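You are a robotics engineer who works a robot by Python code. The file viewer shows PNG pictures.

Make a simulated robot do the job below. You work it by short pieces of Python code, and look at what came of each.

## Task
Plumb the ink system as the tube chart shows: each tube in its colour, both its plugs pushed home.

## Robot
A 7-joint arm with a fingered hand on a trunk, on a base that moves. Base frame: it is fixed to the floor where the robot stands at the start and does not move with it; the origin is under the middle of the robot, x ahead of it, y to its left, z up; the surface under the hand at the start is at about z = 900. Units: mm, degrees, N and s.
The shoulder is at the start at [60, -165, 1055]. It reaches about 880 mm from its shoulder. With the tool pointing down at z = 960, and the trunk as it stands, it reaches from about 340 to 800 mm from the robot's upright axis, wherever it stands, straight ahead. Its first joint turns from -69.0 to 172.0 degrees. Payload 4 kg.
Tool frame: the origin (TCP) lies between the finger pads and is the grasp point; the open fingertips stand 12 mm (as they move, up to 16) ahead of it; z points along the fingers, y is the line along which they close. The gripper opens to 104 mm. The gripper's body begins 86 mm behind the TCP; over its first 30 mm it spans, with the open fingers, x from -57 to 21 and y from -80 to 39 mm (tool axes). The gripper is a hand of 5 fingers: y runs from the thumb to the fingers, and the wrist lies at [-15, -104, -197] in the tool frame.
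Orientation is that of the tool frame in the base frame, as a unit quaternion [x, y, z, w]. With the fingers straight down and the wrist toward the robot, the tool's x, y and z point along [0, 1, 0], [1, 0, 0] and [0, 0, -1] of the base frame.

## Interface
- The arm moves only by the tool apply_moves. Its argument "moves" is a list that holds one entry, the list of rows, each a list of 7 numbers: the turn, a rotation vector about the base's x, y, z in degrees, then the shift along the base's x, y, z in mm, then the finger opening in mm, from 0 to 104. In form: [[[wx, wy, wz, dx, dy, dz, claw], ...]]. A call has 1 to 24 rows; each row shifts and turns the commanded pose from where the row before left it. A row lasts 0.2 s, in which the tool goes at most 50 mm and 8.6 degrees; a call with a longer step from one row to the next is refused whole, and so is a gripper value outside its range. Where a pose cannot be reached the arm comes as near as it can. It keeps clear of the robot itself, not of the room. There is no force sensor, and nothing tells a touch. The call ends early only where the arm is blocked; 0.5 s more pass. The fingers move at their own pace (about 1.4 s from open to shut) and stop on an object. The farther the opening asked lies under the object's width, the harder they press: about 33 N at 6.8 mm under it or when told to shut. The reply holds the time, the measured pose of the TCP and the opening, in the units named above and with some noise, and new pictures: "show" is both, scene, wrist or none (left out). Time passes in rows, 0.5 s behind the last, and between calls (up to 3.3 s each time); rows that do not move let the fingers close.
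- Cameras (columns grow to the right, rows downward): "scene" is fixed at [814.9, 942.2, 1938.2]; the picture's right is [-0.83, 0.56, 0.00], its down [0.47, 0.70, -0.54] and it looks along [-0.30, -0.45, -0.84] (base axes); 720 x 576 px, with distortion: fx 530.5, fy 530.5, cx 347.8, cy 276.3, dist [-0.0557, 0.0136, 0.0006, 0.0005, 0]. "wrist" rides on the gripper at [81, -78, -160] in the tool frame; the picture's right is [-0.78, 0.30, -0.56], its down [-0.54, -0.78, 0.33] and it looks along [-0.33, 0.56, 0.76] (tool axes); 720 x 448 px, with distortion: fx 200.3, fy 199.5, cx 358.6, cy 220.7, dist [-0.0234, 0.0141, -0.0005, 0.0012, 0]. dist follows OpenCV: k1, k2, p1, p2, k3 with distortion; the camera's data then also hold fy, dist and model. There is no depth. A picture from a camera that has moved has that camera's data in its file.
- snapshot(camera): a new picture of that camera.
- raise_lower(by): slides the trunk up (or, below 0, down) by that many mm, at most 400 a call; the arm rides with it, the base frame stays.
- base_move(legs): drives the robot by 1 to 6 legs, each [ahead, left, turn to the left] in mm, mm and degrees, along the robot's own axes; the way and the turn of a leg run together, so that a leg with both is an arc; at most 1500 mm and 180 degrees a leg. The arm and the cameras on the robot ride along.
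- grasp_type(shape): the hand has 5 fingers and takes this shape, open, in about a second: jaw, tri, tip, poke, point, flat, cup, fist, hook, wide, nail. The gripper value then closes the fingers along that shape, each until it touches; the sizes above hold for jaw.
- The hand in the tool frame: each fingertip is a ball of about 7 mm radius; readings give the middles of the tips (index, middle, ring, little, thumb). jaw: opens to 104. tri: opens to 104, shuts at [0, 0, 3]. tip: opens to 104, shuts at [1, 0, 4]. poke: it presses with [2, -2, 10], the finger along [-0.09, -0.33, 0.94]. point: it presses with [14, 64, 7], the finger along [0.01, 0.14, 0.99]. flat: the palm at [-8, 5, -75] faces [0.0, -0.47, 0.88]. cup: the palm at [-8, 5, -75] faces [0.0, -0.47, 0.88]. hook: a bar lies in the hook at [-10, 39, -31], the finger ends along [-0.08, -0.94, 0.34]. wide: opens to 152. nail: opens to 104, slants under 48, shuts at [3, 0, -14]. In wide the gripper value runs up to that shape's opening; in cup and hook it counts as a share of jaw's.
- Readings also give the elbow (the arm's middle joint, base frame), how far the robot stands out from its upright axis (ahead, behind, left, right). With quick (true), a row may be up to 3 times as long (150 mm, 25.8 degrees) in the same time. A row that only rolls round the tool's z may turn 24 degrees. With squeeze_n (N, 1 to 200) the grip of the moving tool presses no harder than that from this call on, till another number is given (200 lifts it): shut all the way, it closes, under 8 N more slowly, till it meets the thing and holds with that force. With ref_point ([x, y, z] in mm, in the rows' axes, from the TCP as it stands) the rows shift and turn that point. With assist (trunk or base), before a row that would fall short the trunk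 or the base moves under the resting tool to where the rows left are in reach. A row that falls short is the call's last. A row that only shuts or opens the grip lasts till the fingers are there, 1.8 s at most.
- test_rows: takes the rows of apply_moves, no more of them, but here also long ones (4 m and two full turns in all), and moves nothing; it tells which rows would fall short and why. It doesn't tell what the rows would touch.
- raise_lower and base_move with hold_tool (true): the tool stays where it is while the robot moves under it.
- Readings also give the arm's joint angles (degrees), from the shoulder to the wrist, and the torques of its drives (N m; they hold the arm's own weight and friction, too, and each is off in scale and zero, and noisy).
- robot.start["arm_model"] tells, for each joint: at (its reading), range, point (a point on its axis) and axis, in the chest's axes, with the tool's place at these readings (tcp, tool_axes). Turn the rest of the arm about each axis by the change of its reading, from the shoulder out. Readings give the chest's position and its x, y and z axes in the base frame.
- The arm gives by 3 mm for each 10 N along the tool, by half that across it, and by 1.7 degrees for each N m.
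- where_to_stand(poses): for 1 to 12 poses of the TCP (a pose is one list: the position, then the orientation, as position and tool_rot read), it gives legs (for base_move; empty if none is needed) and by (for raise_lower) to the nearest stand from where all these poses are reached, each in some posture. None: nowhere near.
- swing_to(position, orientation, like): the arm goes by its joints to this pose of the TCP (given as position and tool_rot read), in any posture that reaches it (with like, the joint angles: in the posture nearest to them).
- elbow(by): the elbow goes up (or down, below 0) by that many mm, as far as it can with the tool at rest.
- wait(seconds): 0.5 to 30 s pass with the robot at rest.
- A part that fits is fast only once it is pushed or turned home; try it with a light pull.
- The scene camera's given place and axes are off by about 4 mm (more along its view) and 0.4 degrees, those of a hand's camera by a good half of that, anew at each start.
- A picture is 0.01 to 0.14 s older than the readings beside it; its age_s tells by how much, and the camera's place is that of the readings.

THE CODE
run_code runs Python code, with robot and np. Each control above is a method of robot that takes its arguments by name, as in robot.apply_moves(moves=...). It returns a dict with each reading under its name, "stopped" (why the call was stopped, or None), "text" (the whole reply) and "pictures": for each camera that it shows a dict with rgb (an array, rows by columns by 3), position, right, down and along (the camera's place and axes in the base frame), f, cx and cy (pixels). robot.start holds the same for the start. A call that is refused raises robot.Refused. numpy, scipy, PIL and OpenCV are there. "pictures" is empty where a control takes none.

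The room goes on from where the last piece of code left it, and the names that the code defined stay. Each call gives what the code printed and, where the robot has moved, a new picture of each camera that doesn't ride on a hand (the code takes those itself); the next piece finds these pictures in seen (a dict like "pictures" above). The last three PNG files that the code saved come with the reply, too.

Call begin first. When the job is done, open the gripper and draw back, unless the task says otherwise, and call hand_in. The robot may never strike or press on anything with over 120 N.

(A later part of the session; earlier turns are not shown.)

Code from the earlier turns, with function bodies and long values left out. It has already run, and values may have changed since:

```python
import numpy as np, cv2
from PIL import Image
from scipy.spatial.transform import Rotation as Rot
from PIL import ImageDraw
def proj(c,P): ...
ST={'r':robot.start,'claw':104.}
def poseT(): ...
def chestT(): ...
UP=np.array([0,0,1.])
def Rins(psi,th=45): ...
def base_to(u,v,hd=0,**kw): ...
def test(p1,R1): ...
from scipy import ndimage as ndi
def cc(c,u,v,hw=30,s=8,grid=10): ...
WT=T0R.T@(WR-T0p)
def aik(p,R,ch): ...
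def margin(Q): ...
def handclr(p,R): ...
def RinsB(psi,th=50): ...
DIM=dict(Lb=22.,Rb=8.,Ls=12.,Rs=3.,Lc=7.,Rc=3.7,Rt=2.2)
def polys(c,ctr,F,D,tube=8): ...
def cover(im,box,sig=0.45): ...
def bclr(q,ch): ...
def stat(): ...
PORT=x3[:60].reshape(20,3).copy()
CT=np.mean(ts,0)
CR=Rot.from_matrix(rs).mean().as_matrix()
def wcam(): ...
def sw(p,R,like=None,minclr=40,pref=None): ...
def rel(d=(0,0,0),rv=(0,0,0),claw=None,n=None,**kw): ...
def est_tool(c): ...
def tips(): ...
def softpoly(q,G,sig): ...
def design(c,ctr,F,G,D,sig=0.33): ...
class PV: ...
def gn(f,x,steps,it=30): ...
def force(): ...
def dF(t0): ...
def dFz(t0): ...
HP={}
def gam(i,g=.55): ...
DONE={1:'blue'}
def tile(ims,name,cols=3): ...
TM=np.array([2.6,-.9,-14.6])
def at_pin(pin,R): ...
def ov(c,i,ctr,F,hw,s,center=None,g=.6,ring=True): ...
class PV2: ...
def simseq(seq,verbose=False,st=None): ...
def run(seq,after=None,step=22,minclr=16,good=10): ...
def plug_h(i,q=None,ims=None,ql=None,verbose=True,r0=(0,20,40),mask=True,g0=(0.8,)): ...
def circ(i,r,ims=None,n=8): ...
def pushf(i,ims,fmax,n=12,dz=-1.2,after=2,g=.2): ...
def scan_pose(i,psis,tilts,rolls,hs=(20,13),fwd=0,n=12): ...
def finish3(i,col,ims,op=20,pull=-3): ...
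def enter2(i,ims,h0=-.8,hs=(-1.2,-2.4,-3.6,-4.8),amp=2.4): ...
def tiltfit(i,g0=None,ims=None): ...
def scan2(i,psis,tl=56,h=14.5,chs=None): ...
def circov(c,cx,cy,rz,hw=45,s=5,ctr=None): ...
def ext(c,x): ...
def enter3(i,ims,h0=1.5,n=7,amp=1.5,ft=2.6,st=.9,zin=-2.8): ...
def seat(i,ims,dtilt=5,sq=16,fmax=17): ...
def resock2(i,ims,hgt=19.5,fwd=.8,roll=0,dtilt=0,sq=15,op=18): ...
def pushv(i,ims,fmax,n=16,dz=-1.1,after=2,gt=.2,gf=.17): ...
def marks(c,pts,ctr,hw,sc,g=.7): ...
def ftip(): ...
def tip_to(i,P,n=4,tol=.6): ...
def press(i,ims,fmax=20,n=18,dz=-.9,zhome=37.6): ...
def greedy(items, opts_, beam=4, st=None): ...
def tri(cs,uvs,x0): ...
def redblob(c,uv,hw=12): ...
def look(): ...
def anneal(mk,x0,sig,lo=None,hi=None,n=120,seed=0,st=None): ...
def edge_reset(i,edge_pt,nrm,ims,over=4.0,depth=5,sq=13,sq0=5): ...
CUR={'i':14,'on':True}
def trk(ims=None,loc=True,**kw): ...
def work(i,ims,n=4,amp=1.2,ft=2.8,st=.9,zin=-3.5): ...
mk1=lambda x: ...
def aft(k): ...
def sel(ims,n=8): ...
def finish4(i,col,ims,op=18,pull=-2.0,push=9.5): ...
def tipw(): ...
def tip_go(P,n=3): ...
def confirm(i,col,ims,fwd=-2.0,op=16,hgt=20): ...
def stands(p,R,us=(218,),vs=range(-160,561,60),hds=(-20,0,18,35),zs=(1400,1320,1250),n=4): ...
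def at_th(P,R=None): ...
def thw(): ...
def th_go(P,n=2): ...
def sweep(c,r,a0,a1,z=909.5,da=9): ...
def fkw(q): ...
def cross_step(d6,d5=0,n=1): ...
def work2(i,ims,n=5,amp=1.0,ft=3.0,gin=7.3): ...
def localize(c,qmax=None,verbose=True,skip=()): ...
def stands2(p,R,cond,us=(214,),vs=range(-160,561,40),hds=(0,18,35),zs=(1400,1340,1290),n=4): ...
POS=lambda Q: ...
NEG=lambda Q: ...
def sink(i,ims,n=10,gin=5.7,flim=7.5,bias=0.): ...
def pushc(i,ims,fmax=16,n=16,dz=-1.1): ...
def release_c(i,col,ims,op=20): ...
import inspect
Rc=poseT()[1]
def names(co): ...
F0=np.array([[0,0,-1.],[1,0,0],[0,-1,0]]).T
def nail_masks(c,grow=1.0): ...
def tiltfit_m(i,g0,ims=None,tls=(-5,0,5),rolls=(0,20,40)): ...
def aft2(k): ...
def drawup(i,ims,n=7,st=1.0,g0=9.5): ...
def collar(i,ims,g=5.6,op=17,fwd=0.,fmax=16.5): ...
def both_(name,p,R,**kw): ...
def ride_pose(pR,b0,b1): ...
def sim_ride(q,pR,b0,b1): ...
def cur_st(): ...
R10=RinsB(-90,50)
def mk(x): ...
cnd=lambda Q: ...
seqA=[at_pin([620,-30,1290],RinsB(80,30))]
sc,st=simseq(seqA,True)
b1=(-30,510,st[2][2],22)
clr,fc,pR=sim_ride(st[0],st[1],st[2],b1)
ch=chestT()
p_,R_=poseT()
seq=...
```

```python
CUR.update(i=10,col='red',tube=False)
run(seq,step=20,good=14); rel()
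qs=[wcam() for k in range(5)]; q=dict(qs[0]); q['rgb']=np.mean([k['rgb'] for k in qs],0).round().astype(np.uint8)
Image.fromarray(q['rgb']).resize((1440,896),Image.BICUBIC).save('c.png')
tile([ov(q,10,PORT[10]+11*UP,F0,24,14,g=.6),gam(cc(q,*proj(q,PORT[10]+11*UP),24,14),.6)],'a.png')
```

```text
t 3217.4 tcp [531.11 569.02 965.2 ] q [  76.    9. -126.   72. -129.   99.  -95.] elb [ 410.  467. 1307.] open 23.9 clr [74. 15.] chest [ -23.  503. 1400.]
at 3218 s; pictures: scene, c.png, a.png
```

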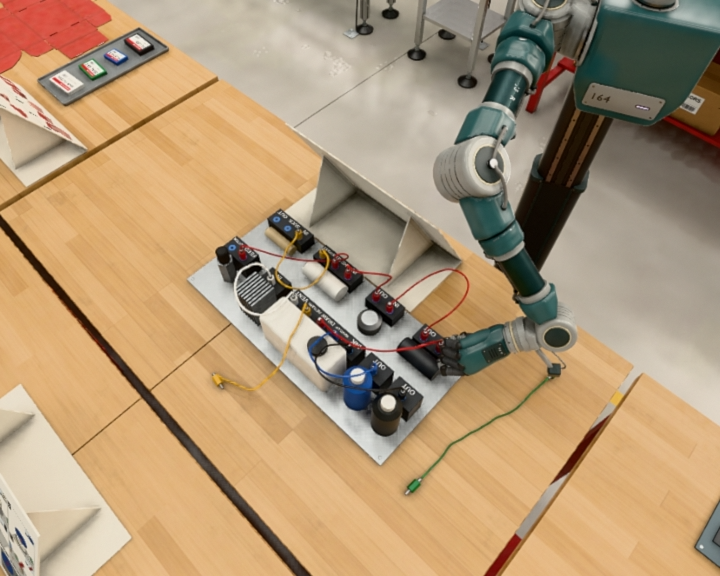

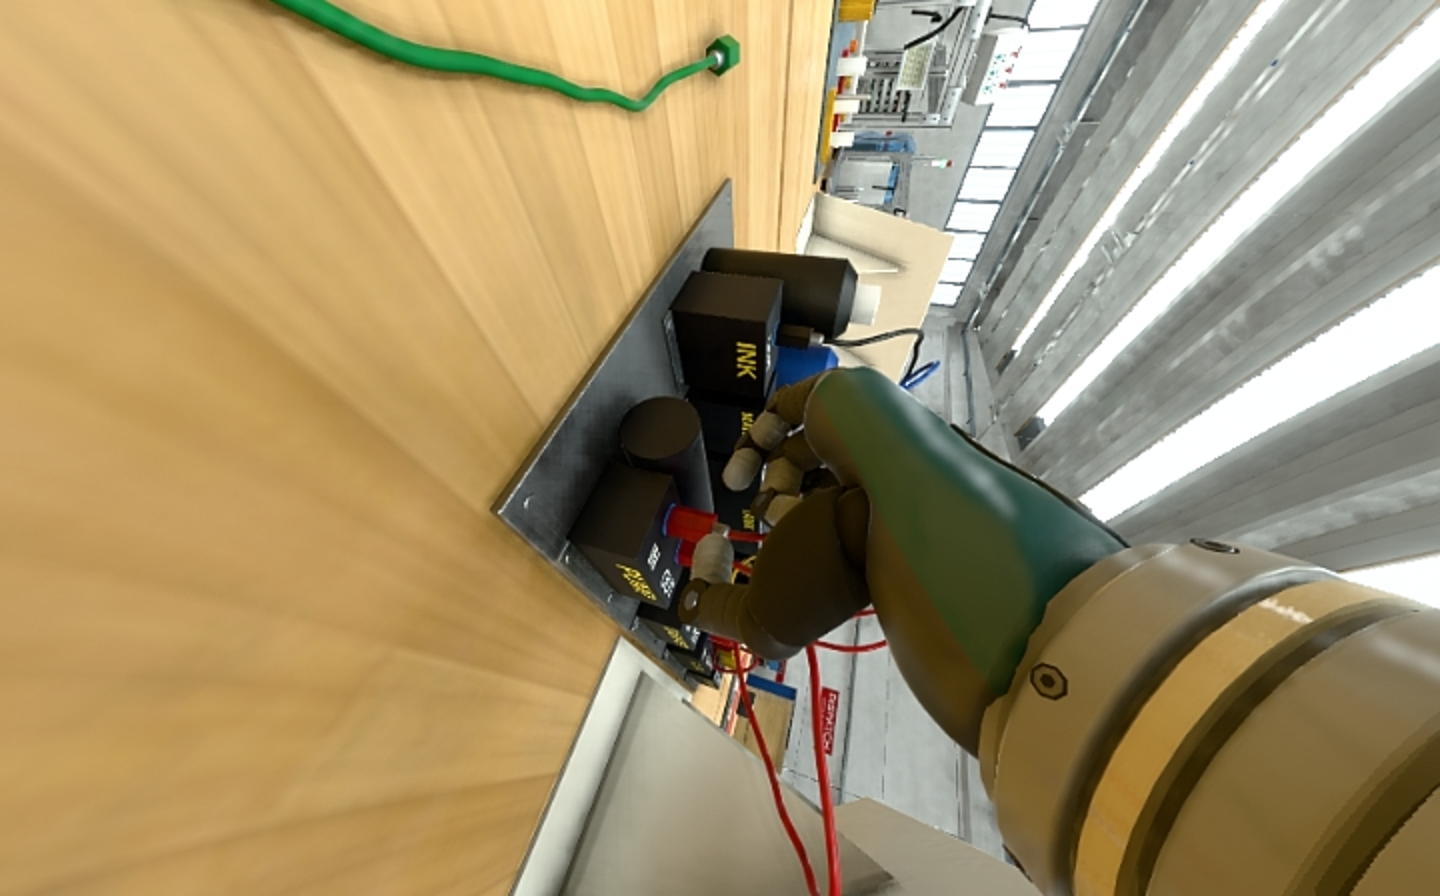

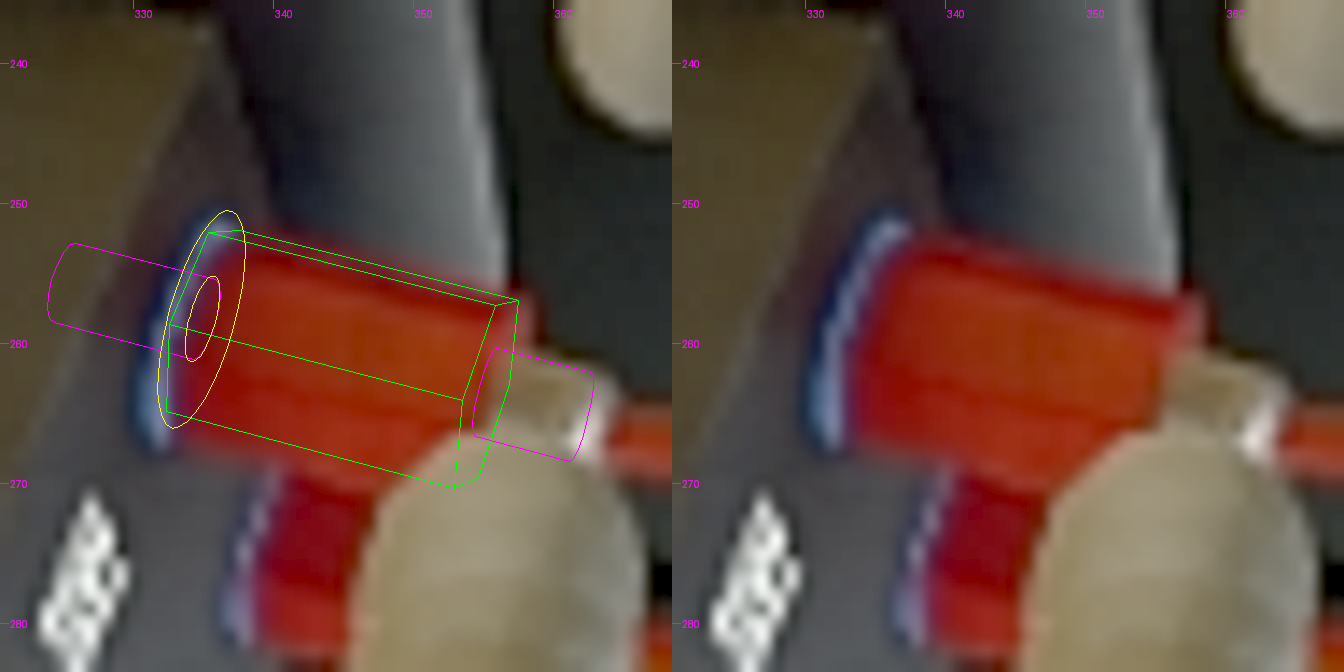

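```python
def avgw(n=4):
    qs=[wcam() for k in range(n)]; q=dict(qs[0]); q['rgb']=np.mean([k['rgb'] for k in qs],0).round().astype(np.uint8)
    q['position']=np.mean([k['position'] for k in qs],0); M=Rot.from_matrix([Rc(k) for k in qs]).mean().as_matrix(); q['right'],q['down'],q['along']=M.T; return q
def fit_stand(qs,i,x0=(0,0,0)):
    best=[]
    for r in (0,20,40):
        ps=lambda x:(PORT[i]+[x[0],x[1],11+x[2]],Rot.from_rotvec([0,0,x[3]],degrees=True).as_matrix()@F0); x=np.r_[x0,r].astype(float)
        for band in (4,2):
            pvs=[PV2(q,*ps(x),mask=nail_masks(q)[0],band=band) for q in qs]; x,rr=gn(lambda x:np.concatenate([pv.res(*ps(x)) for pv in pvs]+[x[:2]*3]),x,[.4,.4,.4,3],it=10)
        best.append(((rr**2).mean(),x))
    e,x=min(best,key=lambda t:t[0]); return x,e,ps(x)
q1=avgw(); rel([-28,5,4]); rel(); q2=avgw(); rel([50,0,0]); rel(); q3=avgw(); rel([-22,-5,-4]); rel(); q4=avgw()
x,e,pf=fit_stand([q1,q2,q3,q4],10); print(x,e)
tile([ov(q,10,*pf,22,9,g=.6) for q in (q1,q2,q3,q4)],'a.png',4)
```

```text
[ 0.09 -0.15  1.19 15.31] 62.61814151919737
at 3221 s; pictures: scene, a.png
```

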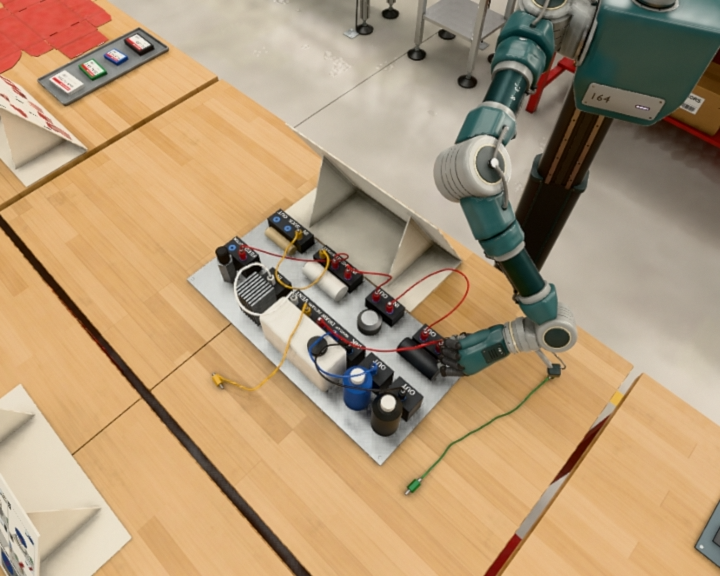

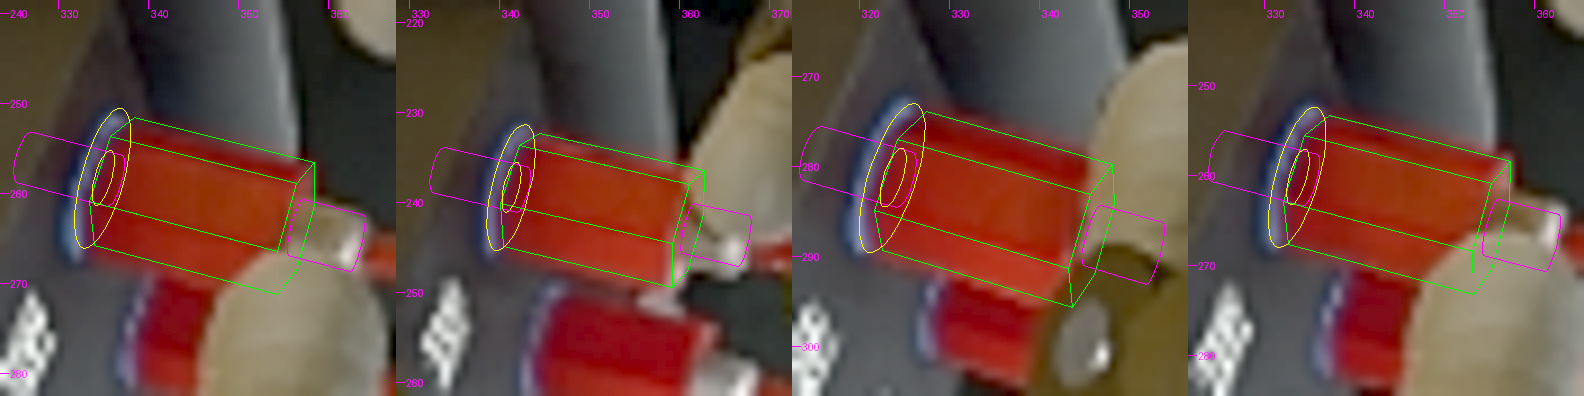

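```python
ims=[]; p,R=est_tool(wcam()); rel(PORT[10]+[0,0,29.5]-(p+R@TM),claw=20); rel(); p,R=est_tool(wcam()); e=PORT[10]+[-.3,0,29.0]-(p+R@TM); print(e); rel(e); rel()
qa=avgw(); ims.append(ov(qa,10,PORT[10]+11*UP,F0,22,9,g=.6)); HP['t0']=t0=force()[0]
rel(claw=0,squeeze_n=10); rel(n=2); print(tips(),dF(t0).round(1))
for k in range(12):
    F=dF(t0); m=np.clip(F*.15,-.6,.6); rel([m[0],m[1],-1.1]); f=dFz(t0); q=wcam(); p,R=est_tool(q); print(round(f,1),dF(t0).round(1),(p+R@TM-PORT[10]).round(1),tips())
    if k%2: ims.append(gam(cc(q,*proj(q,PORT[10]+11*UP),22,9),.6))
    if f>15.5 or ST['r']['fingertips'][0][0]>7.5: break
qb=avgw(); ims.append(gam(cc(qb,*proj(qb,PORT[10]+11*UP),22,9),.6)); tile(sel(ims,8),'a.png',4)
```

```text
[ 0.88  2.05 -0.16]
(5.1, [4.3, 9.6, -13.7], [2.0, -13.1, -14.8]) [ 2.1 -0.8  2.4]
7.2 [ 0.3 -0.8  7. ] [-0.2  0.9 29.4] (5.0, [5.3, 9.1, -13.0], [2.0, -13.1, -14.8])
7.4 [-0.5 -1.5  8.1] [ 0.1  0.9 29.2] (5.2, [5.3, 9.1, -13.0], [2.0, -13.1, -14.8])
10.3 [ 1.  -0.7  9.6] [ 0.5  0.4 28.2] (5.1, [5.3, 9.1, -13.0], [0.6, -12.0, -15.0])
10.8 [-0.4 -1.2 11.3] [ 0.8  0.3 28.1] (5.1, [5.4, 8.4, -13.7], [0.6, -12.0, -15.0])
11.9 [ 0.1 -0.6 11.9] [ 1.9  0.1 27.5] (5.5, [5.4, 8.4, -13.7], [0.5, -11.8, -16.3])
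14.3 [-0.9 -2.4 15.4] [ 0.9 -0.7 26.7] (5.6, [4.1, 9.2, -12.5], [0.1, -11.9, -15.3])
17.1 [-0.8 -2.1 18.1] [ 0.4 -0.6 26.2] (5.6, [4.1, 9.2, -12.5], [0.1, -11.9, -15.3])
at 3229 s; pictures: scene, a.png
```

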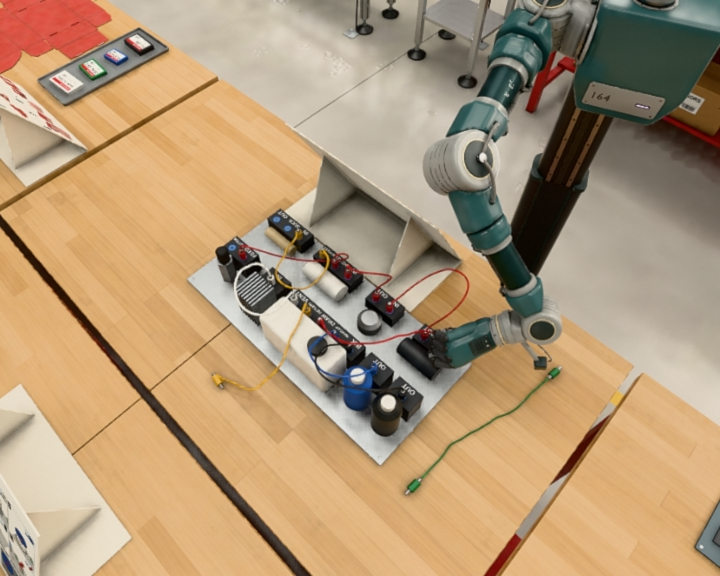

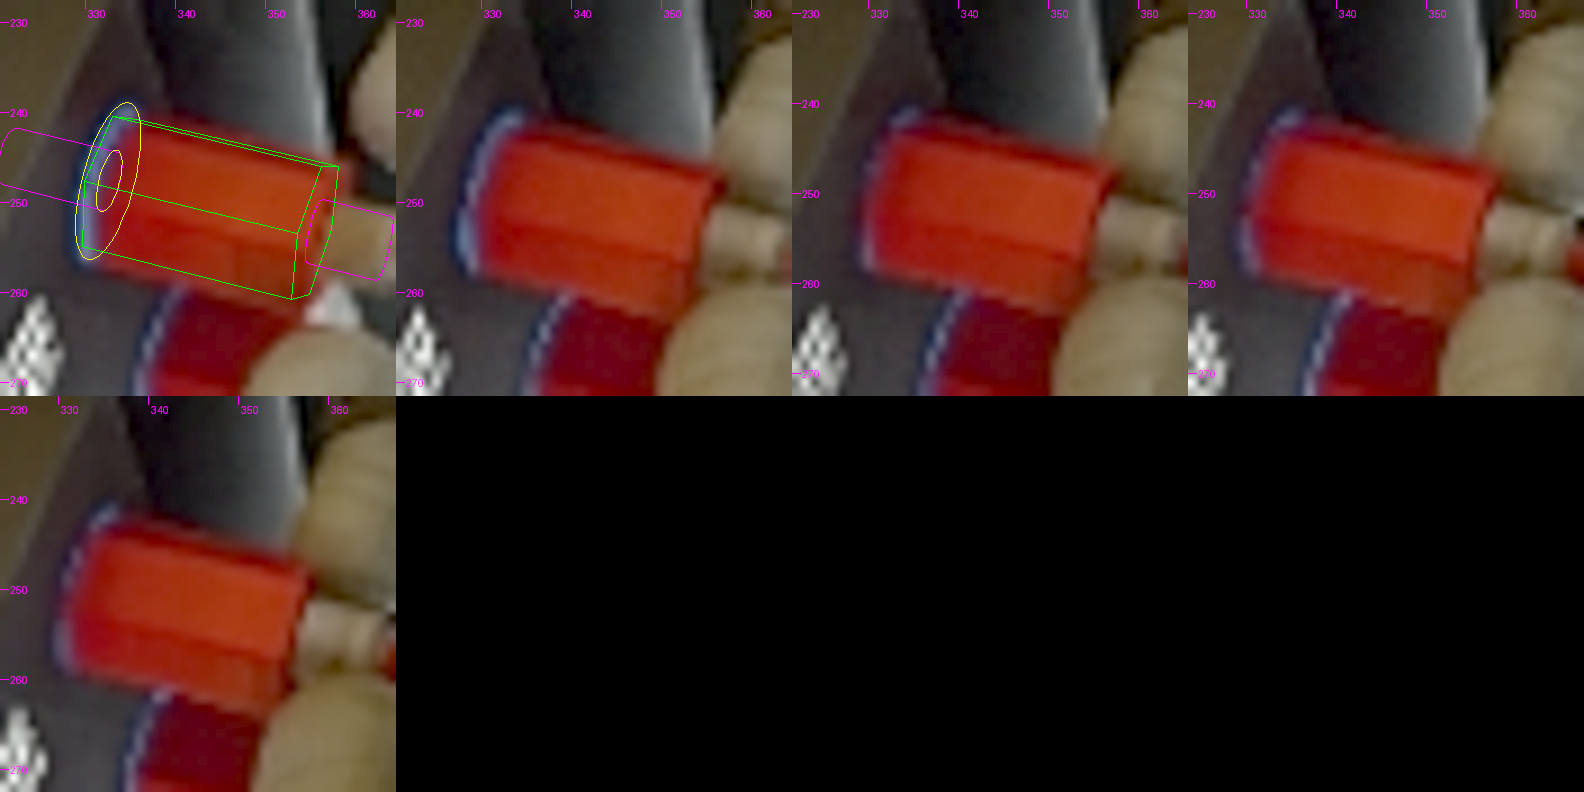

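```python
ims=[]; f=dFz(t0)
for k in range(10):
    if f<2.5: break
    F=dF(t0); m=np.clip(F[:2]*.2,-.6,.6); rel([m[0],m[1],2. if f>6 else 1.2]); f=dFz(t0)
rel(claw=22,n=2); rel([0,0,2]); rel([0,24,2]); rel(); q5=avgw(6); rel([-28,5,4]); rel(); q6=avgw(6)
x,e,pf=fit_stand([q5,q6],10); print(x,e); x,e,pf=fit_stand([q6],11); print(x,e);  x,e,pf=fit_stand([q2],11); print(x,e)
tile([gam(cc(q,*proj(q,PORT[10]+[0,-20,8]),22,12),.6) for q in (q4,q5,q2,q6)],'a.png',2)
```

```text
[ 0.62 -2.54 -0.23 20.7 ] 53.165954280169615
[-6.44 11.88  3.75 -0.11] 134.7457361796629
[-6.24 10.17  3.36  4.71] 109.16734631413023
at 3236 s; pictures: scene, a.png
```

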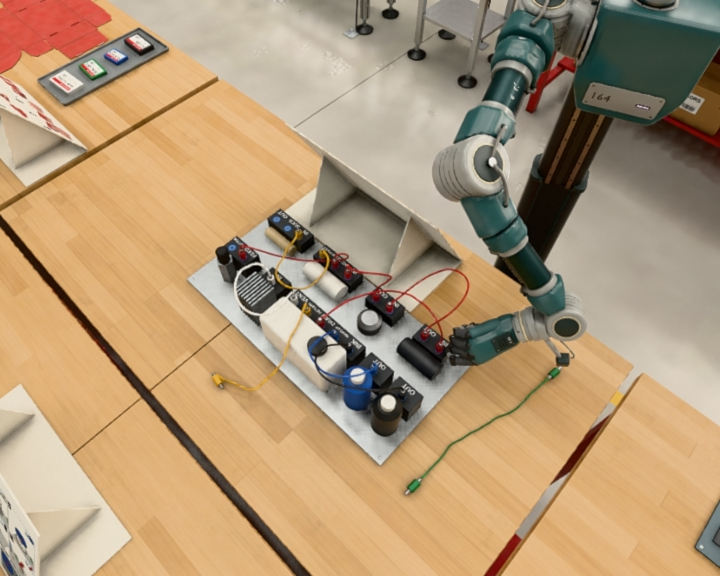

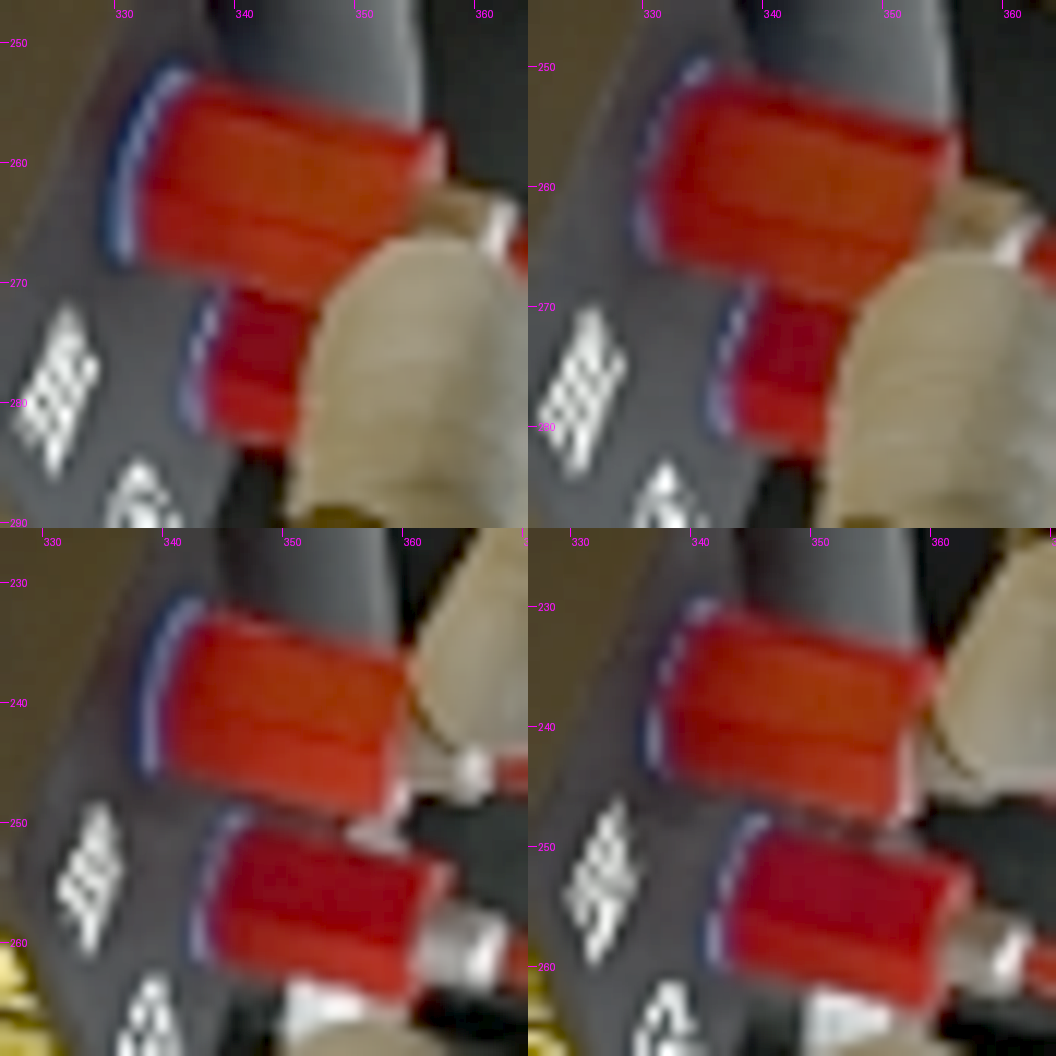

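```python
print(DIM); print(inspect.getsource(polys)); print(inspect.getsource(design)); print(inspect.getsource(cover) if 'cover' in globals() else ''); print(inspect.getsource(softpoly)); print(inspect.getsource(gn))
tile([gam(cc(q,*proj(q,PORT[0]+[0,0,8]),16,16),.5) for q in (q1,q3,q5)],'a.png',3)
```

```text
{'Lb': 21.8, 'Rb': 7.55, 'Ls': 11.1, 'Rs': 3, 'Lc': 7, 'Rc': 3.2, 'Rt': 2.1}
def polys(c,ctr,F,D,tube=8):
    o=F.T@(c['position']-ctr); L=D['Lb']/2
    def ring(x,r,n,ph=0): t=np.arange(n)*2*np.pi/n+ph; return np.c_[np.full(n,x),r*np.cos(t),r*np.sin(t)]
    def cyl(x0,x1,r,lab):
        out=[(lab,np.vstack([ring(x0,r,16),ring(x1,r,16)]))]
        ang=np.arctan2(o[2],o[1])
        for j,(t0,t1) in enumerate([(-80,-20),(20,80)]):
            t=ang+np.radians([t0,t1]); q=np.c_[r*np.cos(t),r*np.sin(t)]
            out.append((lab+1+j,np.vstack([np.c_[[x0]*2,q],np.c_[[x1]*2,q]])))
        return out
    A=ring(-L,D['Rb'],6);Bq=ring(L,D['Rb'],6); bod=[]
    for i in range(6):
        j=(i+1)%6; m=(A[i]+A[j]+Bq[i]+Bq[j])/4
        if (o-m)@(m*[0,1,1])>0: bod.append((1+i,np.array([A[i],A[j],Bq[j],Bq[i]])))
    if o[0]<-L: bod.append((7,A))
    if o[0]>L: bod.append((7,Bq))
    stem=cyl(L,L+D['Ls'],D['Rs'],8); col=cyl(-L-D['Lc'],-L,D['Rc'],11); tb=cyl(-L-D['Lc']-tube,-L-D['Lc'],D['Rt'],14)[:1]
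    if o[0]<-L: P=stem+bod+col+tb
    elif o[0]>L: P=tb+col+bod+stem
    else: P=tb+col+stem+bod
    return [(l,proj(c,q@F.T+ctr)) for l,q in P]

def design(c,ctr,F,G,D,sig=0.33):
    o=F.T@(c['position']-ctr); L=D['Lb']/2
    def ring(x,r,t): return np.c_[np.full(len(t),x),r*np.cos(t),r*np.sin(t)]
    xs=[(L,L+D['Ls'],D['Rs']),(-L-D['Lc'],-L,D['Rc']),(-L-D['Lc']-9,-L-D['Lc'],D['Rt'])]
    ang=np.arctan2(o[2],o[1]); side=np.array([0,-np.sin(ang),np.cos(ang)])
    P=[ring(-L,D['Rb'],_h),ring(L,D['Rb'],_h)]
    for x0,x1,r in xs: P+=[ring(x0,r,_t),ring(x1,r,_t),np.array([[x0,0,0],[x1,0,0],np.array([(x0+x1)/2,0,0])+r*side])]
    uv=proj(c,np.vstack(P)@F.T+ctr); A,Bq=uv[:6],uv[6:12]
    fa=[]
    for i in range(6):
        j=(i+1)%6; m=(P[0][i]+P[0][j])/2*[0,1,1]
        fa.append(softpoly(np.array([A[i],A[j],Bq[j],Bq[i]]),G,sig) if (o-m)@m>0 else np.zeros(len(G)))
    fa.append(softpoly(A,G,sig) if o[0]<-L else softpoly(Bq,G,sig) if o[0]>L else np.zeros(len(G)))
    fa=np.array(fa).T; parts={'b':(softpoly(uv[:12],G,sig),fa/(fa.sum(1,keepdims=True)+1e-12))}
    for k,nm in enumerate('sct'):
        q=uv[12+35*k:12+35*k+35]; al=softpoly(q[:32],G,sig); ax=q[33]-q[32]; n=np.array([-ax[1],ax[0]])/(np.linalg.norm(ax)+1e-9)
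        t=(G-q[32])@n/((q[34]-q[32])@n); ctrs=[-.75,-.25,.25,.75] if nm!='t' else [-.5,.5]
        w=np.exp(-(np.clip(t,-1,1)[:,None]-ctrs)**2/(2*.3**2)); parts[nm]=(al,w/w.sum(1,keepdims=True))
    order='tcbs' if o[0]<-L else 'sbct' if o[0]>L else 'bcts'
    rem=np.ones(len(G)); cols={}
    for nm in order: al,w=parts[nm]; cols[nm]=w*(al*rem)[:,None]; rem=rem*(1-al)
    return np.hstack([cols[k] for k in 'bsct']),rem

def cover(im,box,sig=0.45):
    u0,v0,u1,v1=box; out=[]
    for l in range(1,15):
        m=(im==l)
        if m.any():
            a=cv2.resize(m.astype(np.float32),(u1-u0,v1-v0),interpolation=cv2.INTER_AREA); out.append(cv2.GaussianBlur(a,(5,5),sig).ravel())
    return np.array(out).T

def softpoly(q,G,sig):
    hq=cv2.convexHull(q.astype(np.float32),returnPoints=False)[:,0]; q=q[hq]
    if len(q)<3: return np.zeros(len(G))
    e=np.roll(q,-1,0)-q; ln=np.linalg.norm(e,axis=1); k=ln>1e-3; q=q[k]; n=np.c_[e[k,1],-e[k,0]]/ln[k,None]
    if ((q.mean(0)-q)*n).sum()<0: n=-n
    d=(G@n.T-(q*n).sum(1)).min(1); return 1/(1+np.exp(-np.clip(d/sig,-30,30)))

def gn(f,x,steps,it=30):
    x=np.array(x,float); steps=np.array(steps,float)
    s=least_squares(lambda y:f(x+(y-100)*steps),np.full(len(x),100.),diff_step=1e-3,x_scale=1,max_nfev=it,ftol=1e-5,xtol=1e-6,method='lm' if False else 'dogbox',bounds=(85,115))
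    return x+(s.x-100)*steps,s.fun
at 3236 s; pictures: a.png
```

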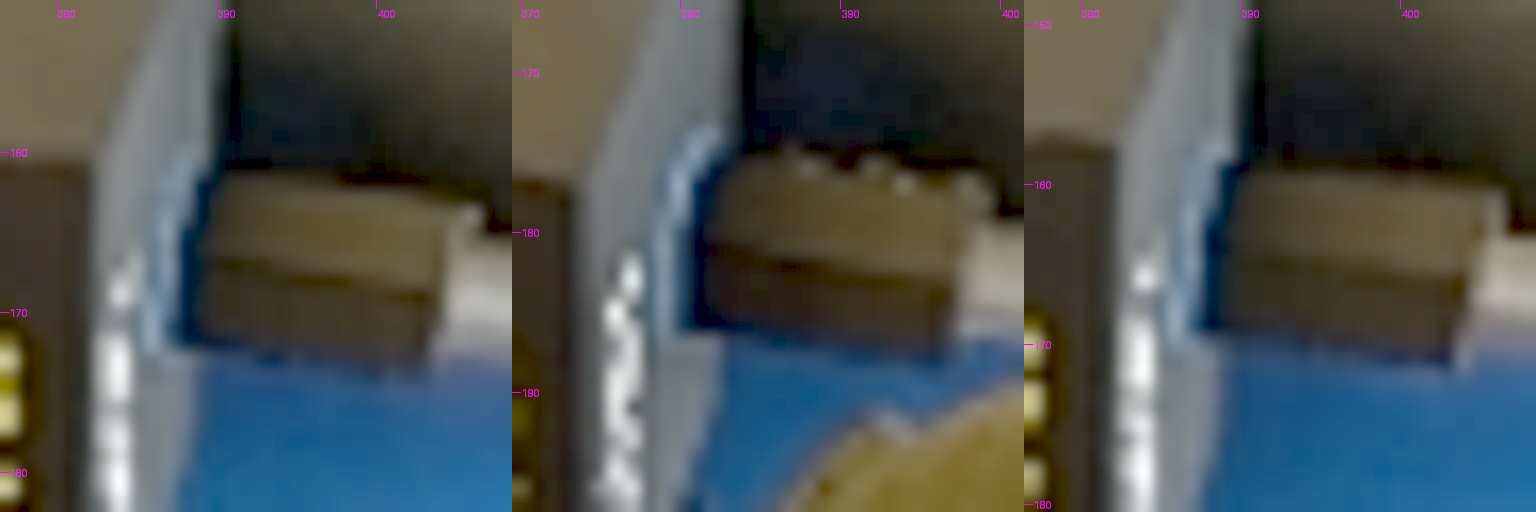

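```python
_tt=np.arange(24)*np.pi/12; RG=dict(r=8.1,t=1.2)
class GV:
    def __init__(s,c,P,x,mask,band=2):
        s.c=c; s.P=P; l=(P-c['position'])*[1,1,0]; l/=np.linalg.norm(l); s.pe=np.cross(UP,l)
        ctr,F,rt,rb=s.geo(x); q=np.vstack([q for l,q in polys(c,ctr,F,DIM) if l not in(8,9,10,14)]+[rb]); H,Wd=c['rgb'].shape[:2]
        lo=np.floor(q.min(0)).astype(int)-band-7;hi=np.ceil(q.max(0)).astype(int)+band+8; u0,v0,u1,v1=max(lo[0],0),max(lo[1],0),min(hi[0],Wd),min(hi[1],H)
        yy,xx=np.mgrid[v0:v1,u0:u1]; G=np.c_[xx.ravel(),yy.ravel()].astype(float); D=dict(DIM,Ls=.05); C,rem=design(c,ctr,F,G,D)
        a=((C[:,:15].sum(1)>.3)|(softpoly(np.vstack([rt,rb]),G,.33)>.3)).reshape(yy.shape); hole=ndi.binary_dilation(a|(rem<.7).reshape(yy.shape),iterations=band); w=ndi.binary_dilation(a,iterations=band)
        I=(255*(c['rgb'][v0:v1,u0:u1]/255.)**.75).astype(np.uint8); BG=cv2.inpaint(I,hole.astype(np.uint8),2,cv2.INPAINT_NS)
        ycc=lambda A:cv2.cvtColor(A,cv2.COLOR_RGB2YCrCb).astype(float); w&=~mask[v0:v1,u0:u1]
        s.G=G[w.ravel()]; s.I=ycc(I)[w]; s.B=ycc(BG)[w]; e=proj(c,ctr+F[:,0]*10)-proj(c,ctr); s.t=(s.G-proj(c,ctr))@e/(e@e)
    def geo(s,x):
        P=s.P+x[0]*s.pe+x[1]*UP; F=Rot.from_rotvec([0,0,x[3]],degrees=True).as_matrix()@F0; ci=RG['r']*np.c_[np.cos(_tt),np.sin(_tt),0*_tt]
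        return P+(11+x[2])*UP,F,proj(s.c,P+ci),proj(s.c,P+ci-RG['t']*UP)
    def res(s,x):
        ctr,F,rt,rb=s.geo(x); o=[]
        for sig,ch,wt in ((.27,[0],1.),(.6,[1,2],.7)):
            C,rem=design(s.c,ctr,F,s.G,dict(DIM,Ls=.05),sig); C=np.delete(C,[7,8,9,10],1); top=softpoly(rt,s.G,sig); al=np.maximum(softpoly(np.vstack([rt,rb]),s.G,sig),top)
            A=np.c_[C,C[:,:6]*s.t[:,None]*.5,top*rem,(al-top)*rem]; r2=rem*(1-al); I=s.I[:,ch]; mu=I.mean(0); Y=I-r2[:,None]*s.B[:,ch]-(1-r2)[:,None]*mu
            co=np.linalg.solve(A.T@A+0.05*np.eye(A.shape[1]),A.T@Y); r=(A@co-Y)*wt; o.append((r/np.sqrt(1+np.abs(r)/12)).ravel())
        return np.concatenate(o)
def gapfit(q,i,ims=None,rolls=(0,20,40),offs=((0,0),),hw=None):
    keep=dict(CUR); CUR.update(i=i,col=DONE.get(i,'red'),on=False,tube=False); m=nail_masks(q)[0]; CUR.update(keep); o=[]
    for a,b in offs:
      for r in rolls:
        x=np.array([a,b,.4,r],float)
        for band in (3,2):
            g=GV(q,PORT[i],x,m,band); x,rr=gn(g.res,x,[.4,.4,.4,3],it=10)
        o.append(((rr**2).mean(),x,g))
    e,x,g=min(o,key=lambda t:t[0]); dd=PORT[i]-q['position']
    if ims is not None:
        ctr,F,rt,rb=g.geo(x); hw=hw or int(np.clip(1.0*np.linalg.norm(proj(q,PORT[i]+20*UP)-proj(q,PORT[i])),12,40)); sc=int(330/2/hw); im=ov(q,i,ctr,F,hw,sc,ring=False,g=.55)
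        uv=proj(q,ctr); d=ImageDraw.Draw(im); d.polygon([tuple(v) for v in (rt-[int(uv[0]-hw),int(uv[1]-hw)]+.5)*sc],outline=(255,255,0)); d.text((30,300),'%d gap %.1f'%(i,x[2]),fill=(255,255,255)); ims+=[im,ov(q,i,ctr,None,hw,sc,ring=False,g=.55)]
    return x,e,np.linalg.norm(dd),np.degrees(np.arcsin(-dd[2]/np.linalg.norm(dd)))
ims=[]
for nm,q in (('q1',q1),('q2',q2),('q3',q3),('q4',q4),('q5',q5),('q6',q6)):
    for i in (10,0,11):
        if i==11 and nm not in('q2','q6'): continue
        x,e,dd,el=gapfit(q,i,ims if nm in('q2','q6') else None); print(nm,i,x.round(2),round(e),round(dd),round(el))
tile(ims,'a.png',6)
```

```text
q1 10 [-0.44 -0.74  1.94 13.93] 15 210 17
q1 0 [ 0.61 -1.22  2.63 14.85] 32 276 8
q2 10 [-0.89 -0.6   1.76 -2.2 ] 24 227 17
q2 0 [ 0.42 -0.29  1.4  17.63] 49 301 8
q2 11 [-0.71  0.6   0.03 11.19] 32 261 15
q3 10 [-0.04  0.41 -0.23 11.91] 13 207 19
q3 0 [ 1.37  0.42  0.97 23.49] 31 261 9
q4 10 [ 0.45 -0.7   1.69 15.01] 16 210 18
q4 0 [ 0.89  0.03  0.96 73.77] 26 275 8
q5 10 [-0.1  -0.81  0.8  16.25] 13 205 18
q5 0 [ 1.28 -0.81  1.88 18.13] 34 272 8
q6 10 [ -1.05   0.55  -0.24 -39.46] 20 222 17
q6 0 [ 0.9   0.36  0.97 28.91] 40 298 8
q6 11 [-0.6   0.55  0.37 15.62] 28 257 15
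at 3236 s; pictures: a.png
```

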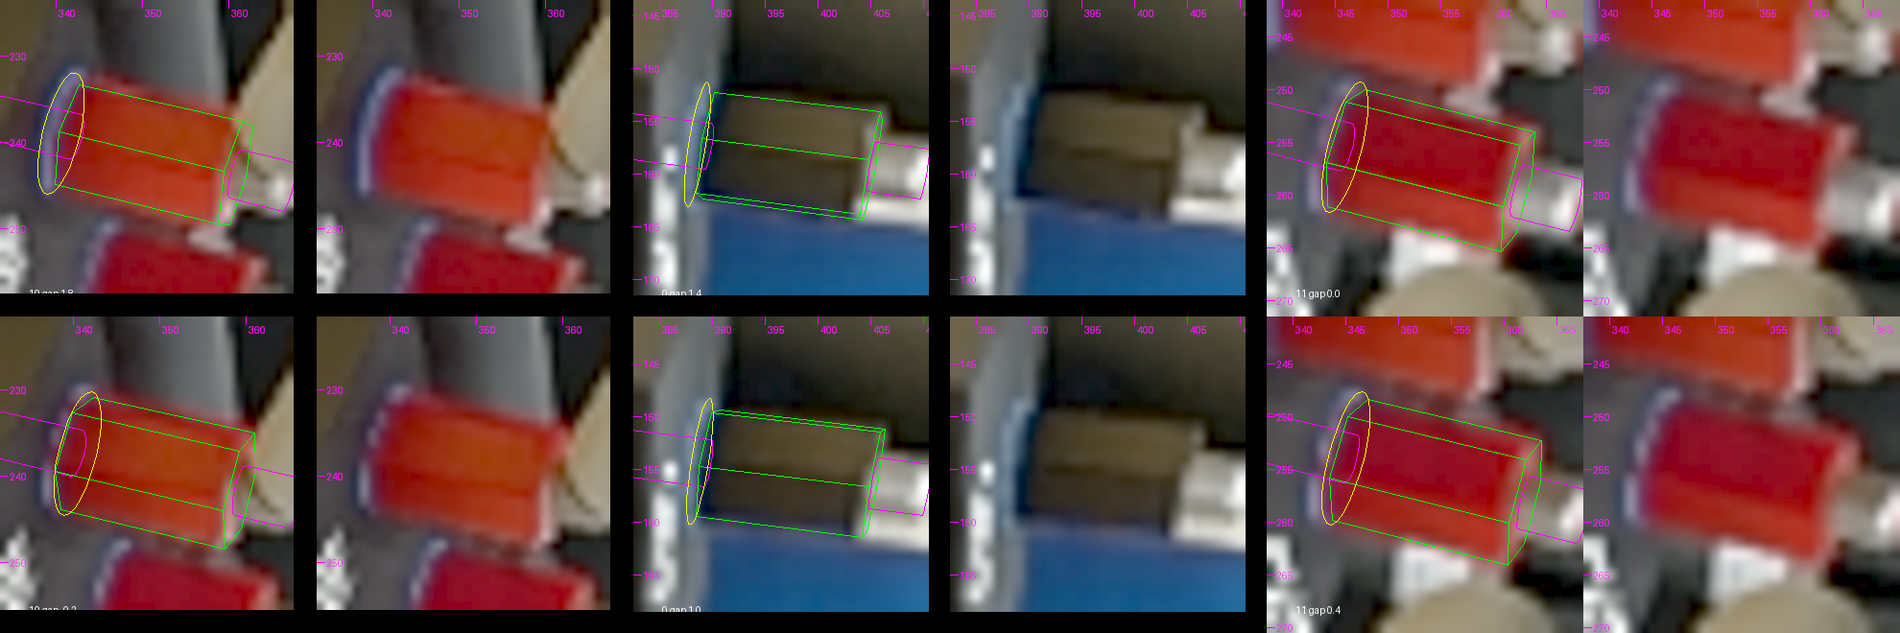

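```python
def insp_pose(C,P,px=(140,85),roll=0):
    C=np.array(C,float); r=np.array([(px[0]-358.6)/200.3,(px[1]-220.7)/199.5,1.]); r=CR@r; r/=np.linalg.norm(r); ax=CR[:,2]
    up=ax-(ax@r)*r; up/=np.linalg.norm(up); A=np.array([r,up,np.cross(r,up)]).T
    d=np.array(P,float)-C; d/=np.linalg.norm(d); uw=UP-d[2]*d; uw/=np.linalg.norm(uw); Bm=np.array([d,uw,np.cross(d,uw)]).T
    R=Rot.from_rotvec(d*roll,degrees=True).as_matrix()@Bm@A.T; return C-R@CT,R
for C,i in [((540,700,1000),0),((600,690,1000),0),((470,660,985),11),((560,620,1090),2),((590,560,1100),13)]:
    for px in ((140,85),(90,150)):
        p,R=insp_pose(C,PORT[i]+8*UP,px); b,c_=handclr(p,R); print(C,i,px,'tcp',p.round(),'z',R[:,2].round(2),'y',R[:,1].round(2),'W',(p+R@WT).round(),b.min().round(),c_.min().round())
        stands2(p,R,lambda Q:Q[:,0]>-999,us=(-30,100,210),vs=(400,500,555),hds=(0,22,35),zs=(1400,1300),n=2)
```

```text
(540, 700, 1000) 0 (140, 85) tcp [ 603.  590. 1141.] z [ 0.11 -0.95  0.31] y [0.94 0.2  0.27] W [ 478.  759. 1066.] 67.0 195.0
   s 26 (-30, 555, 35, 1400) [  25.    3.  -13.   63. -106.  -91.    4.] clr 91
   s 21 (-30, 500, 35, 1400) [  32.   -3.  -13.   51. -109.  -94.    8.] clr 91
(540, 700, 1000) 0 (90, 150) tcp [ 602.  586. 1138.] z [ 0.26 -0.94  0.22] y [0.82 0.34 0.46] W [ 457.  736. 1059.] 67.0 191.0
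   s 29 (-30, 555, 35, 1400) [  20.    6.  -16.   71. -106.  -87.   19.] clr 79
   s 24 (-30, 500, 35, 1400) [  26.    0.  -17.   60. -109.  -89.   20.] clr 78
(600, 690, 1000) 0 (140, 85) tcp [ 635.  561. 1135.] z [-0.14 -0.95  0.27] y [ 0.97 -0.07  0.24] W [ 558.  761. 1070.] 68.0 208.0
   s 23 (-30, 555, 35, 1300) [  37.   -1.    2.   61. -113.  -90.   -7.] clr 80
   s 21 (-30, 555, 35, 1400) [  39.   -2.    7.   40. -117.  -95.   12.] clr 122
(600, 690, 1000) 0 (90, 150) tcp [ 633.  558. 1132.] z [ 0.01 -0.98  0.18] y [0.89 0.09 0.44] W [ 531.  744. 1063.] 68.0 203.0
   s 25 (-30, 555, 35, 1300) [  31.    5.   -6.   70. -107.  -88.    4.] clr 49
   s 24 (-30, 555, 35, 1400) [  31.   -1.    2.   52. -116.  -90.   23.] clr 109
(470, 660, 985) 11 (140, 85) tcp [ 492.  524. 1116.] z [-0.24 -0.94  0.25] y [ 0.96 -0.18  0.23] W [ 437.  733. 1058.] 54.0 105.0
   s 19 (-30, 555, 35, 1300) [  16.   -5.   -2.   91. -117.  -96.  -19.] clr 42
   s 15 (-30, 555, 22, 1300) [  22.   -8.  -18.   81. -114. -101.  -18.] clr 49
(470, 660, 985) 11 (90, 150) tcp [ 489.  521. 1113.] z [-0.1  -0.98  0.16] y [ 0.9  -0.02  0.43] W [ 408.  720. 1051.] 53.0 100.0
   s 22 (-30, 555, 35, 1300) [  11.   -2.   -6.   96. -116.  -93.   -5.] clr 43
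   s 19 (-30, 555, 22, 1300) [  18.   -4.  -22.   88. -113.  -97.   -4.] clr 47
(560, 620, 1090) 2 (140, 85) tcp [ 612.  462. 1181.] z [-0.11 -0.99  0.03] y [ 0.99 -0.11  0.08] W [ 529.  669. 1181.] 123.0 134.0
   s 27 (-30, 555, 35, 1400) [ 24.   6.   3.  84. -89. -89. -16.] clr 71
   s 25 (-30, 555, 35, 1300) [ 31.   1.  10.  93. -95. -82. -31.] clr 58
(560, 620, 1090) 2 (90, 150) tcp [ 609.  459. 1178.] z [ 0.02 -1.   -0.08] y [ 0.95 -0.01  0.32] W [ 501.  655. 1174.] 122.0 129.0
   s 30 (-30, 555, 35, 1400) [ 18.   9.   1.  90. -88. -86.  -1.] clr 66
   s 26 (-30, 500, 35, 1400) [ 24.   5.  -4.  84. -91. -90.   1.] clr 53
(590, 560, 1100) 13 (140, 85) tcp [ 503.  403. 1160.] z [-0.81 -0.58 -0.11] y [ 0.58 -0.81 -0.03] W [ 601.  600. 1200.] 104.0 49.0
   s 15 (-30, 555, 35, 1300) [  49.  -10.   43.   83. -128.  -99.  -20.] clr 127
   s 14 (-30, 555, 35, 1400) [  43.  -10.   48.   75. -123. -101.   -6.] clr 126
(590, 560, 1100) 13 (90, 150) tcp [ 499.  403. 1157.] z [-0.72 -0.66 -0.23] y [ 0.61 -0.75  0.23] W [ 572.  612. 1193.] 104.0 45.0
   s 16 (-30, 555, 35, 1300) [  41.   -8.   34.   89. -123.  -98.   -9.] clr 94
   s 15 (-30, 555, 35, 1400) [  35.   -9.   38.   81. -118. -101.    6.] clr 121
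at 3236 s; pictures: none, as the robot has not moved
```

```python
seq=[at_pin([510,640,1010],R10),at_pin([545,700,1180],RinsB(-92,40))]
print(simseq(seq,True)[0]); run(seq,step=25,good=8)
print(base_to(-30,555,35)); stat()
pI=insp_pose((540,780,1100),PORT[0]+[0,80,108],(110,120))
ch=chestT(); Q,E=aik(*pI,ch); k=NEG(Q); j=margin(Q[k]).argmax(); print(Q[k][j].round(),pI[0])
ok=sw(*pI,like=Q[k][j],minclr=70)
seq=[insp_pose((540,700,1000),PORT[0]+8*UP,(110,120))]; print(simseq(seq,True)[0])
```

```text
[ 510.  640. 1010.] q[  78.    2. -122.   67. -126.  103.  -99.] clr 95 fing 48 marg 12 j6 102 err 0.0 score 15.9
   [ 545.  700. 1180.] q[  94.    3. -110.   68. -119.  107. -106.] clr 122 fing 97 marg 8 j6 104 err 0.0 score 11.3
11.574498237279869
t 3240.3 tcp [ 545.85  689.65 1168.1 ] q [  94.    4. -110.   70. -119.  108. -105.] elb [ 407.  503. 1420.] open 22.6 clr [199. 229.] chest [ -23.  503. 1407.]
(np.float64(-29.408404521845192), np.float64(560.3268650916888), 35.400000000000006)
t 3242.7 tcp [ 489.77  864.81 1166.2 ] q [  94.    4. -110.   70. -119.  108. -105.] elb [ 395.  657. 1417.] open 22.6 clr [262. 270.] chest [ -24.  562. 1406.]
[  31.    1.  -19.   71. -105.  -89.   -2.] [ 602.26  667.07 1239.32]
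swing to [  31.    1.  -19.   71. -105.  -89.   -2.] clr [112. 235.]
refused it found no way there; nothing moved
   [ 600.  600. 1134.] q[  94.    6. -146.   76. -121.  114. -105.] clr 163 fing 204 marg 1 j6 109 err 16.1 score -100.0
-101.0
at 3243 s; pictures: scene
```

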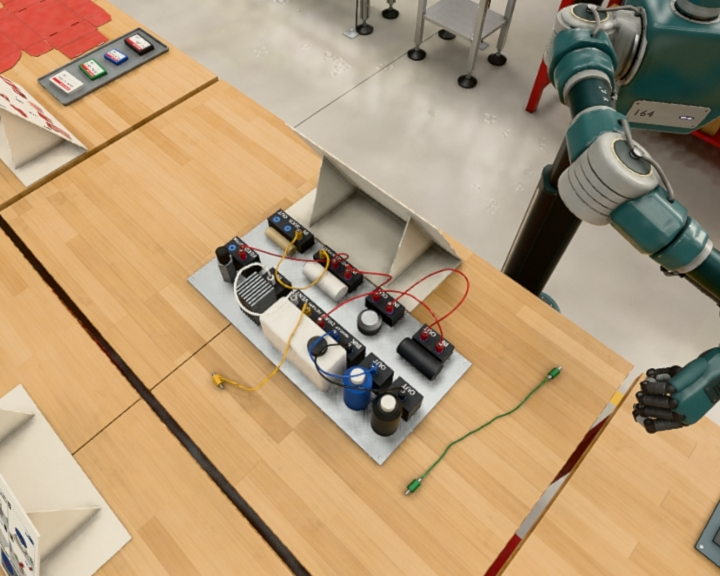

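```python
q0=np.array(ST['r']['joint angles']); q1_=Q[k][j]
for t in (.35,.5,.65):
    qm=q0+t*(q1_-q0); qm[0]+=12; print(t,qm.round(),fkw(qm)[0].round(),np.round(bclr(qm,chestT())))
```

```text
0.35 [  84.    3.  -78.   71. -114.   39.  -69.] [ 306. 1176. 1325.] [235. 456.]
0.5 [  74.    2.  -65.   71. -112.    9.  -53.] [ 322. 1176. 1470.] [203. 536.]
0.65 [  65.    2.  -51.   71. -110.  -20.  -38.] [ 435. 1081. 1561.] [173. 570.]
at 3243 s; pictures: none, as the robot has not moved
```

```python
ch=chestT(); rg=np.random.default_rng(0); o=[]
def devn(qa,qb):
    P=np.array([fkw(qa+t*(qb-qa))[0] for t in np.linspace(0,1,13)]); a,b=P[0],P[-1]; d=(b-a)/np.linalg.norm(b-a); s_=np.clip((P-a)@d,0,np.linalg.norm(b-a)); dv=np.linalg.norm(P-a-s_[:,None]*d,axis=1).max()
    return dv,min(a[2],b[2])-P[:,2].min(),P[:,1].max(),min(bclr(qa+t*(qb-qa),ch)[0] for t in np.linspace(0,1,9))
for n in range(400):
    qm=np.array([rg.uniform(50,110),rg.uniform(10,70),rg.uniform(-100,-20),rg.uniform(40,100),rg.uniform(-130,-90),rg.uniform(-10,10),rg.uniform(-70,-30)])
    p=fkw(qm)[0]
    if p[2]<1250 or p[1]>900 or p[0]>900: continue
    a=devn(q0,qm); b=devn(qm,q1_); o.append((max(a[0],b[0])+max(0,120-min(a[3],b[3]))*3+max(0,max(a[1],b[1])-30)*3+max(0,max(a[2],b[2])-950),qm,p,a,b))
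o.sort(key=lambda t:t[0])
for s_,qm,p,a,b in o[:4]: print(round(s_),qm.round(),p.round(),np.round(a),np.round(b))
```

```text
309 [ 104.   58.  -89.   95. -114.    8.  -67.] [ 593.  853. 1547.] [ 99.   4. 940. 221.] [116.   0. 908.  55.]
318 [ 101.   59.  -89.   92. -109.    5.  -59.] [ 621.  841. 1541.] [102.   7. 941. 213.] [112.   0. 897.  51.]
323 [ 108.   44.  -68.   46. -122.   10.  -32.] [ 827.  662. 1793.] [194.   0. 963. 248.] [178.   0. 835.  81.]
326 [ 101.   49.  -78.   85. -113.   10.  -53.] [ 599.  887. 1637.] [124.   2. 989. 222.] [ 61.   0. 916.  65.]
at 3243 s; pictures: none, as the robot has not moved
```

```python
qm=np.array([104,48,-89,92,-114,6,-65.]); qe=np.array([50,5,-30,78,-102,-85,-2.])
print(fkw(qm)[0].round(),fkw(qe)[0].round(),np.round(devn(q0,qm)),np.round(devn(qm,qe)))
if devn(qm,qe)[3]>80 and sw(*fkw(qm),like=qm,minclr=80) and sw(*fkw(qe),like=qe,minclr=80):
    seq=[pI,insp_pose((540,700,1000),PORT[0]+8*UP,(110,120))]; print(simseq(seq,True)[0])
```

```text
[ 533.  929. 1561.] [ 600.  724. 1453.] [107.   4. 991. 230.] [139.   0. 952. 102.]
swing to [ 102.   48.  -85.   92. -110.    8.  -70.] clr [223. 267.]
t 3246.4 tcp [ 533.11  928.85 1561.6 ] q [  98.   47.  -81.   92. -111.   10.  -72.] elb [ 449.  405. 1448.] open 22.6 clr [217. 572.] chest [ -22.  557. 1409.]
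swing to [  51.    6.  -31.   78. -101.  -86.   -2.] clr [ 93. 433.]
refused it found no way there; nothing moved
at 3246 s; pictures: scene
```

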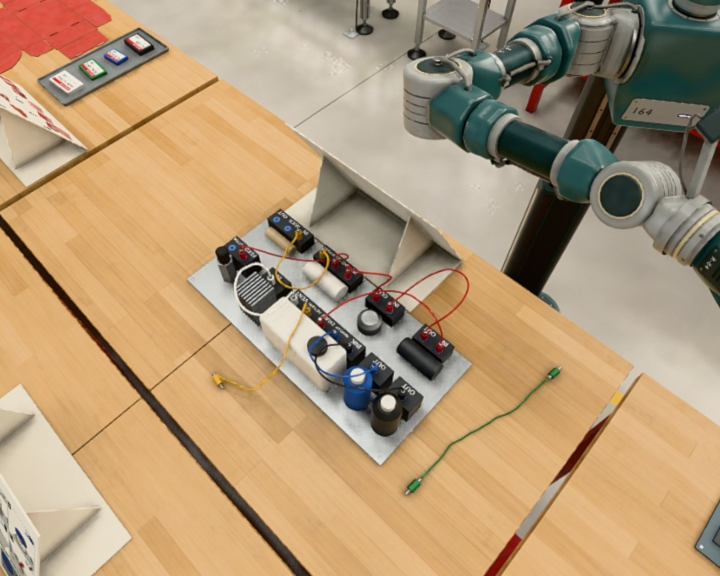

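```python
q0=np.array(ST['r']['joint angles']); qe2=np.array([72,18,-52,80,-105,-40,-35.]); print(fkw(qe2)[0].round(),np.round(devn(q0,qe2)))
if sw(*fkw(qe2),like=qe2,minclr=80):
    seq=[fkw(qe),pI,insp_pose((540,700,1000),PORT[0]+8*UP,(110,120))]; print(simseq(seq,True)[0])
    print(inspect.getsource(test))
```

```text
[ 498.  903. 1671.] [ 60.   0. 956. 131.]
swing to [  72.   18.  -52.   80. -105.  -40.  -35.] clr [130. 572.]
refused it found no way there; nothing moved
at 3246 s; pictures: scene
```

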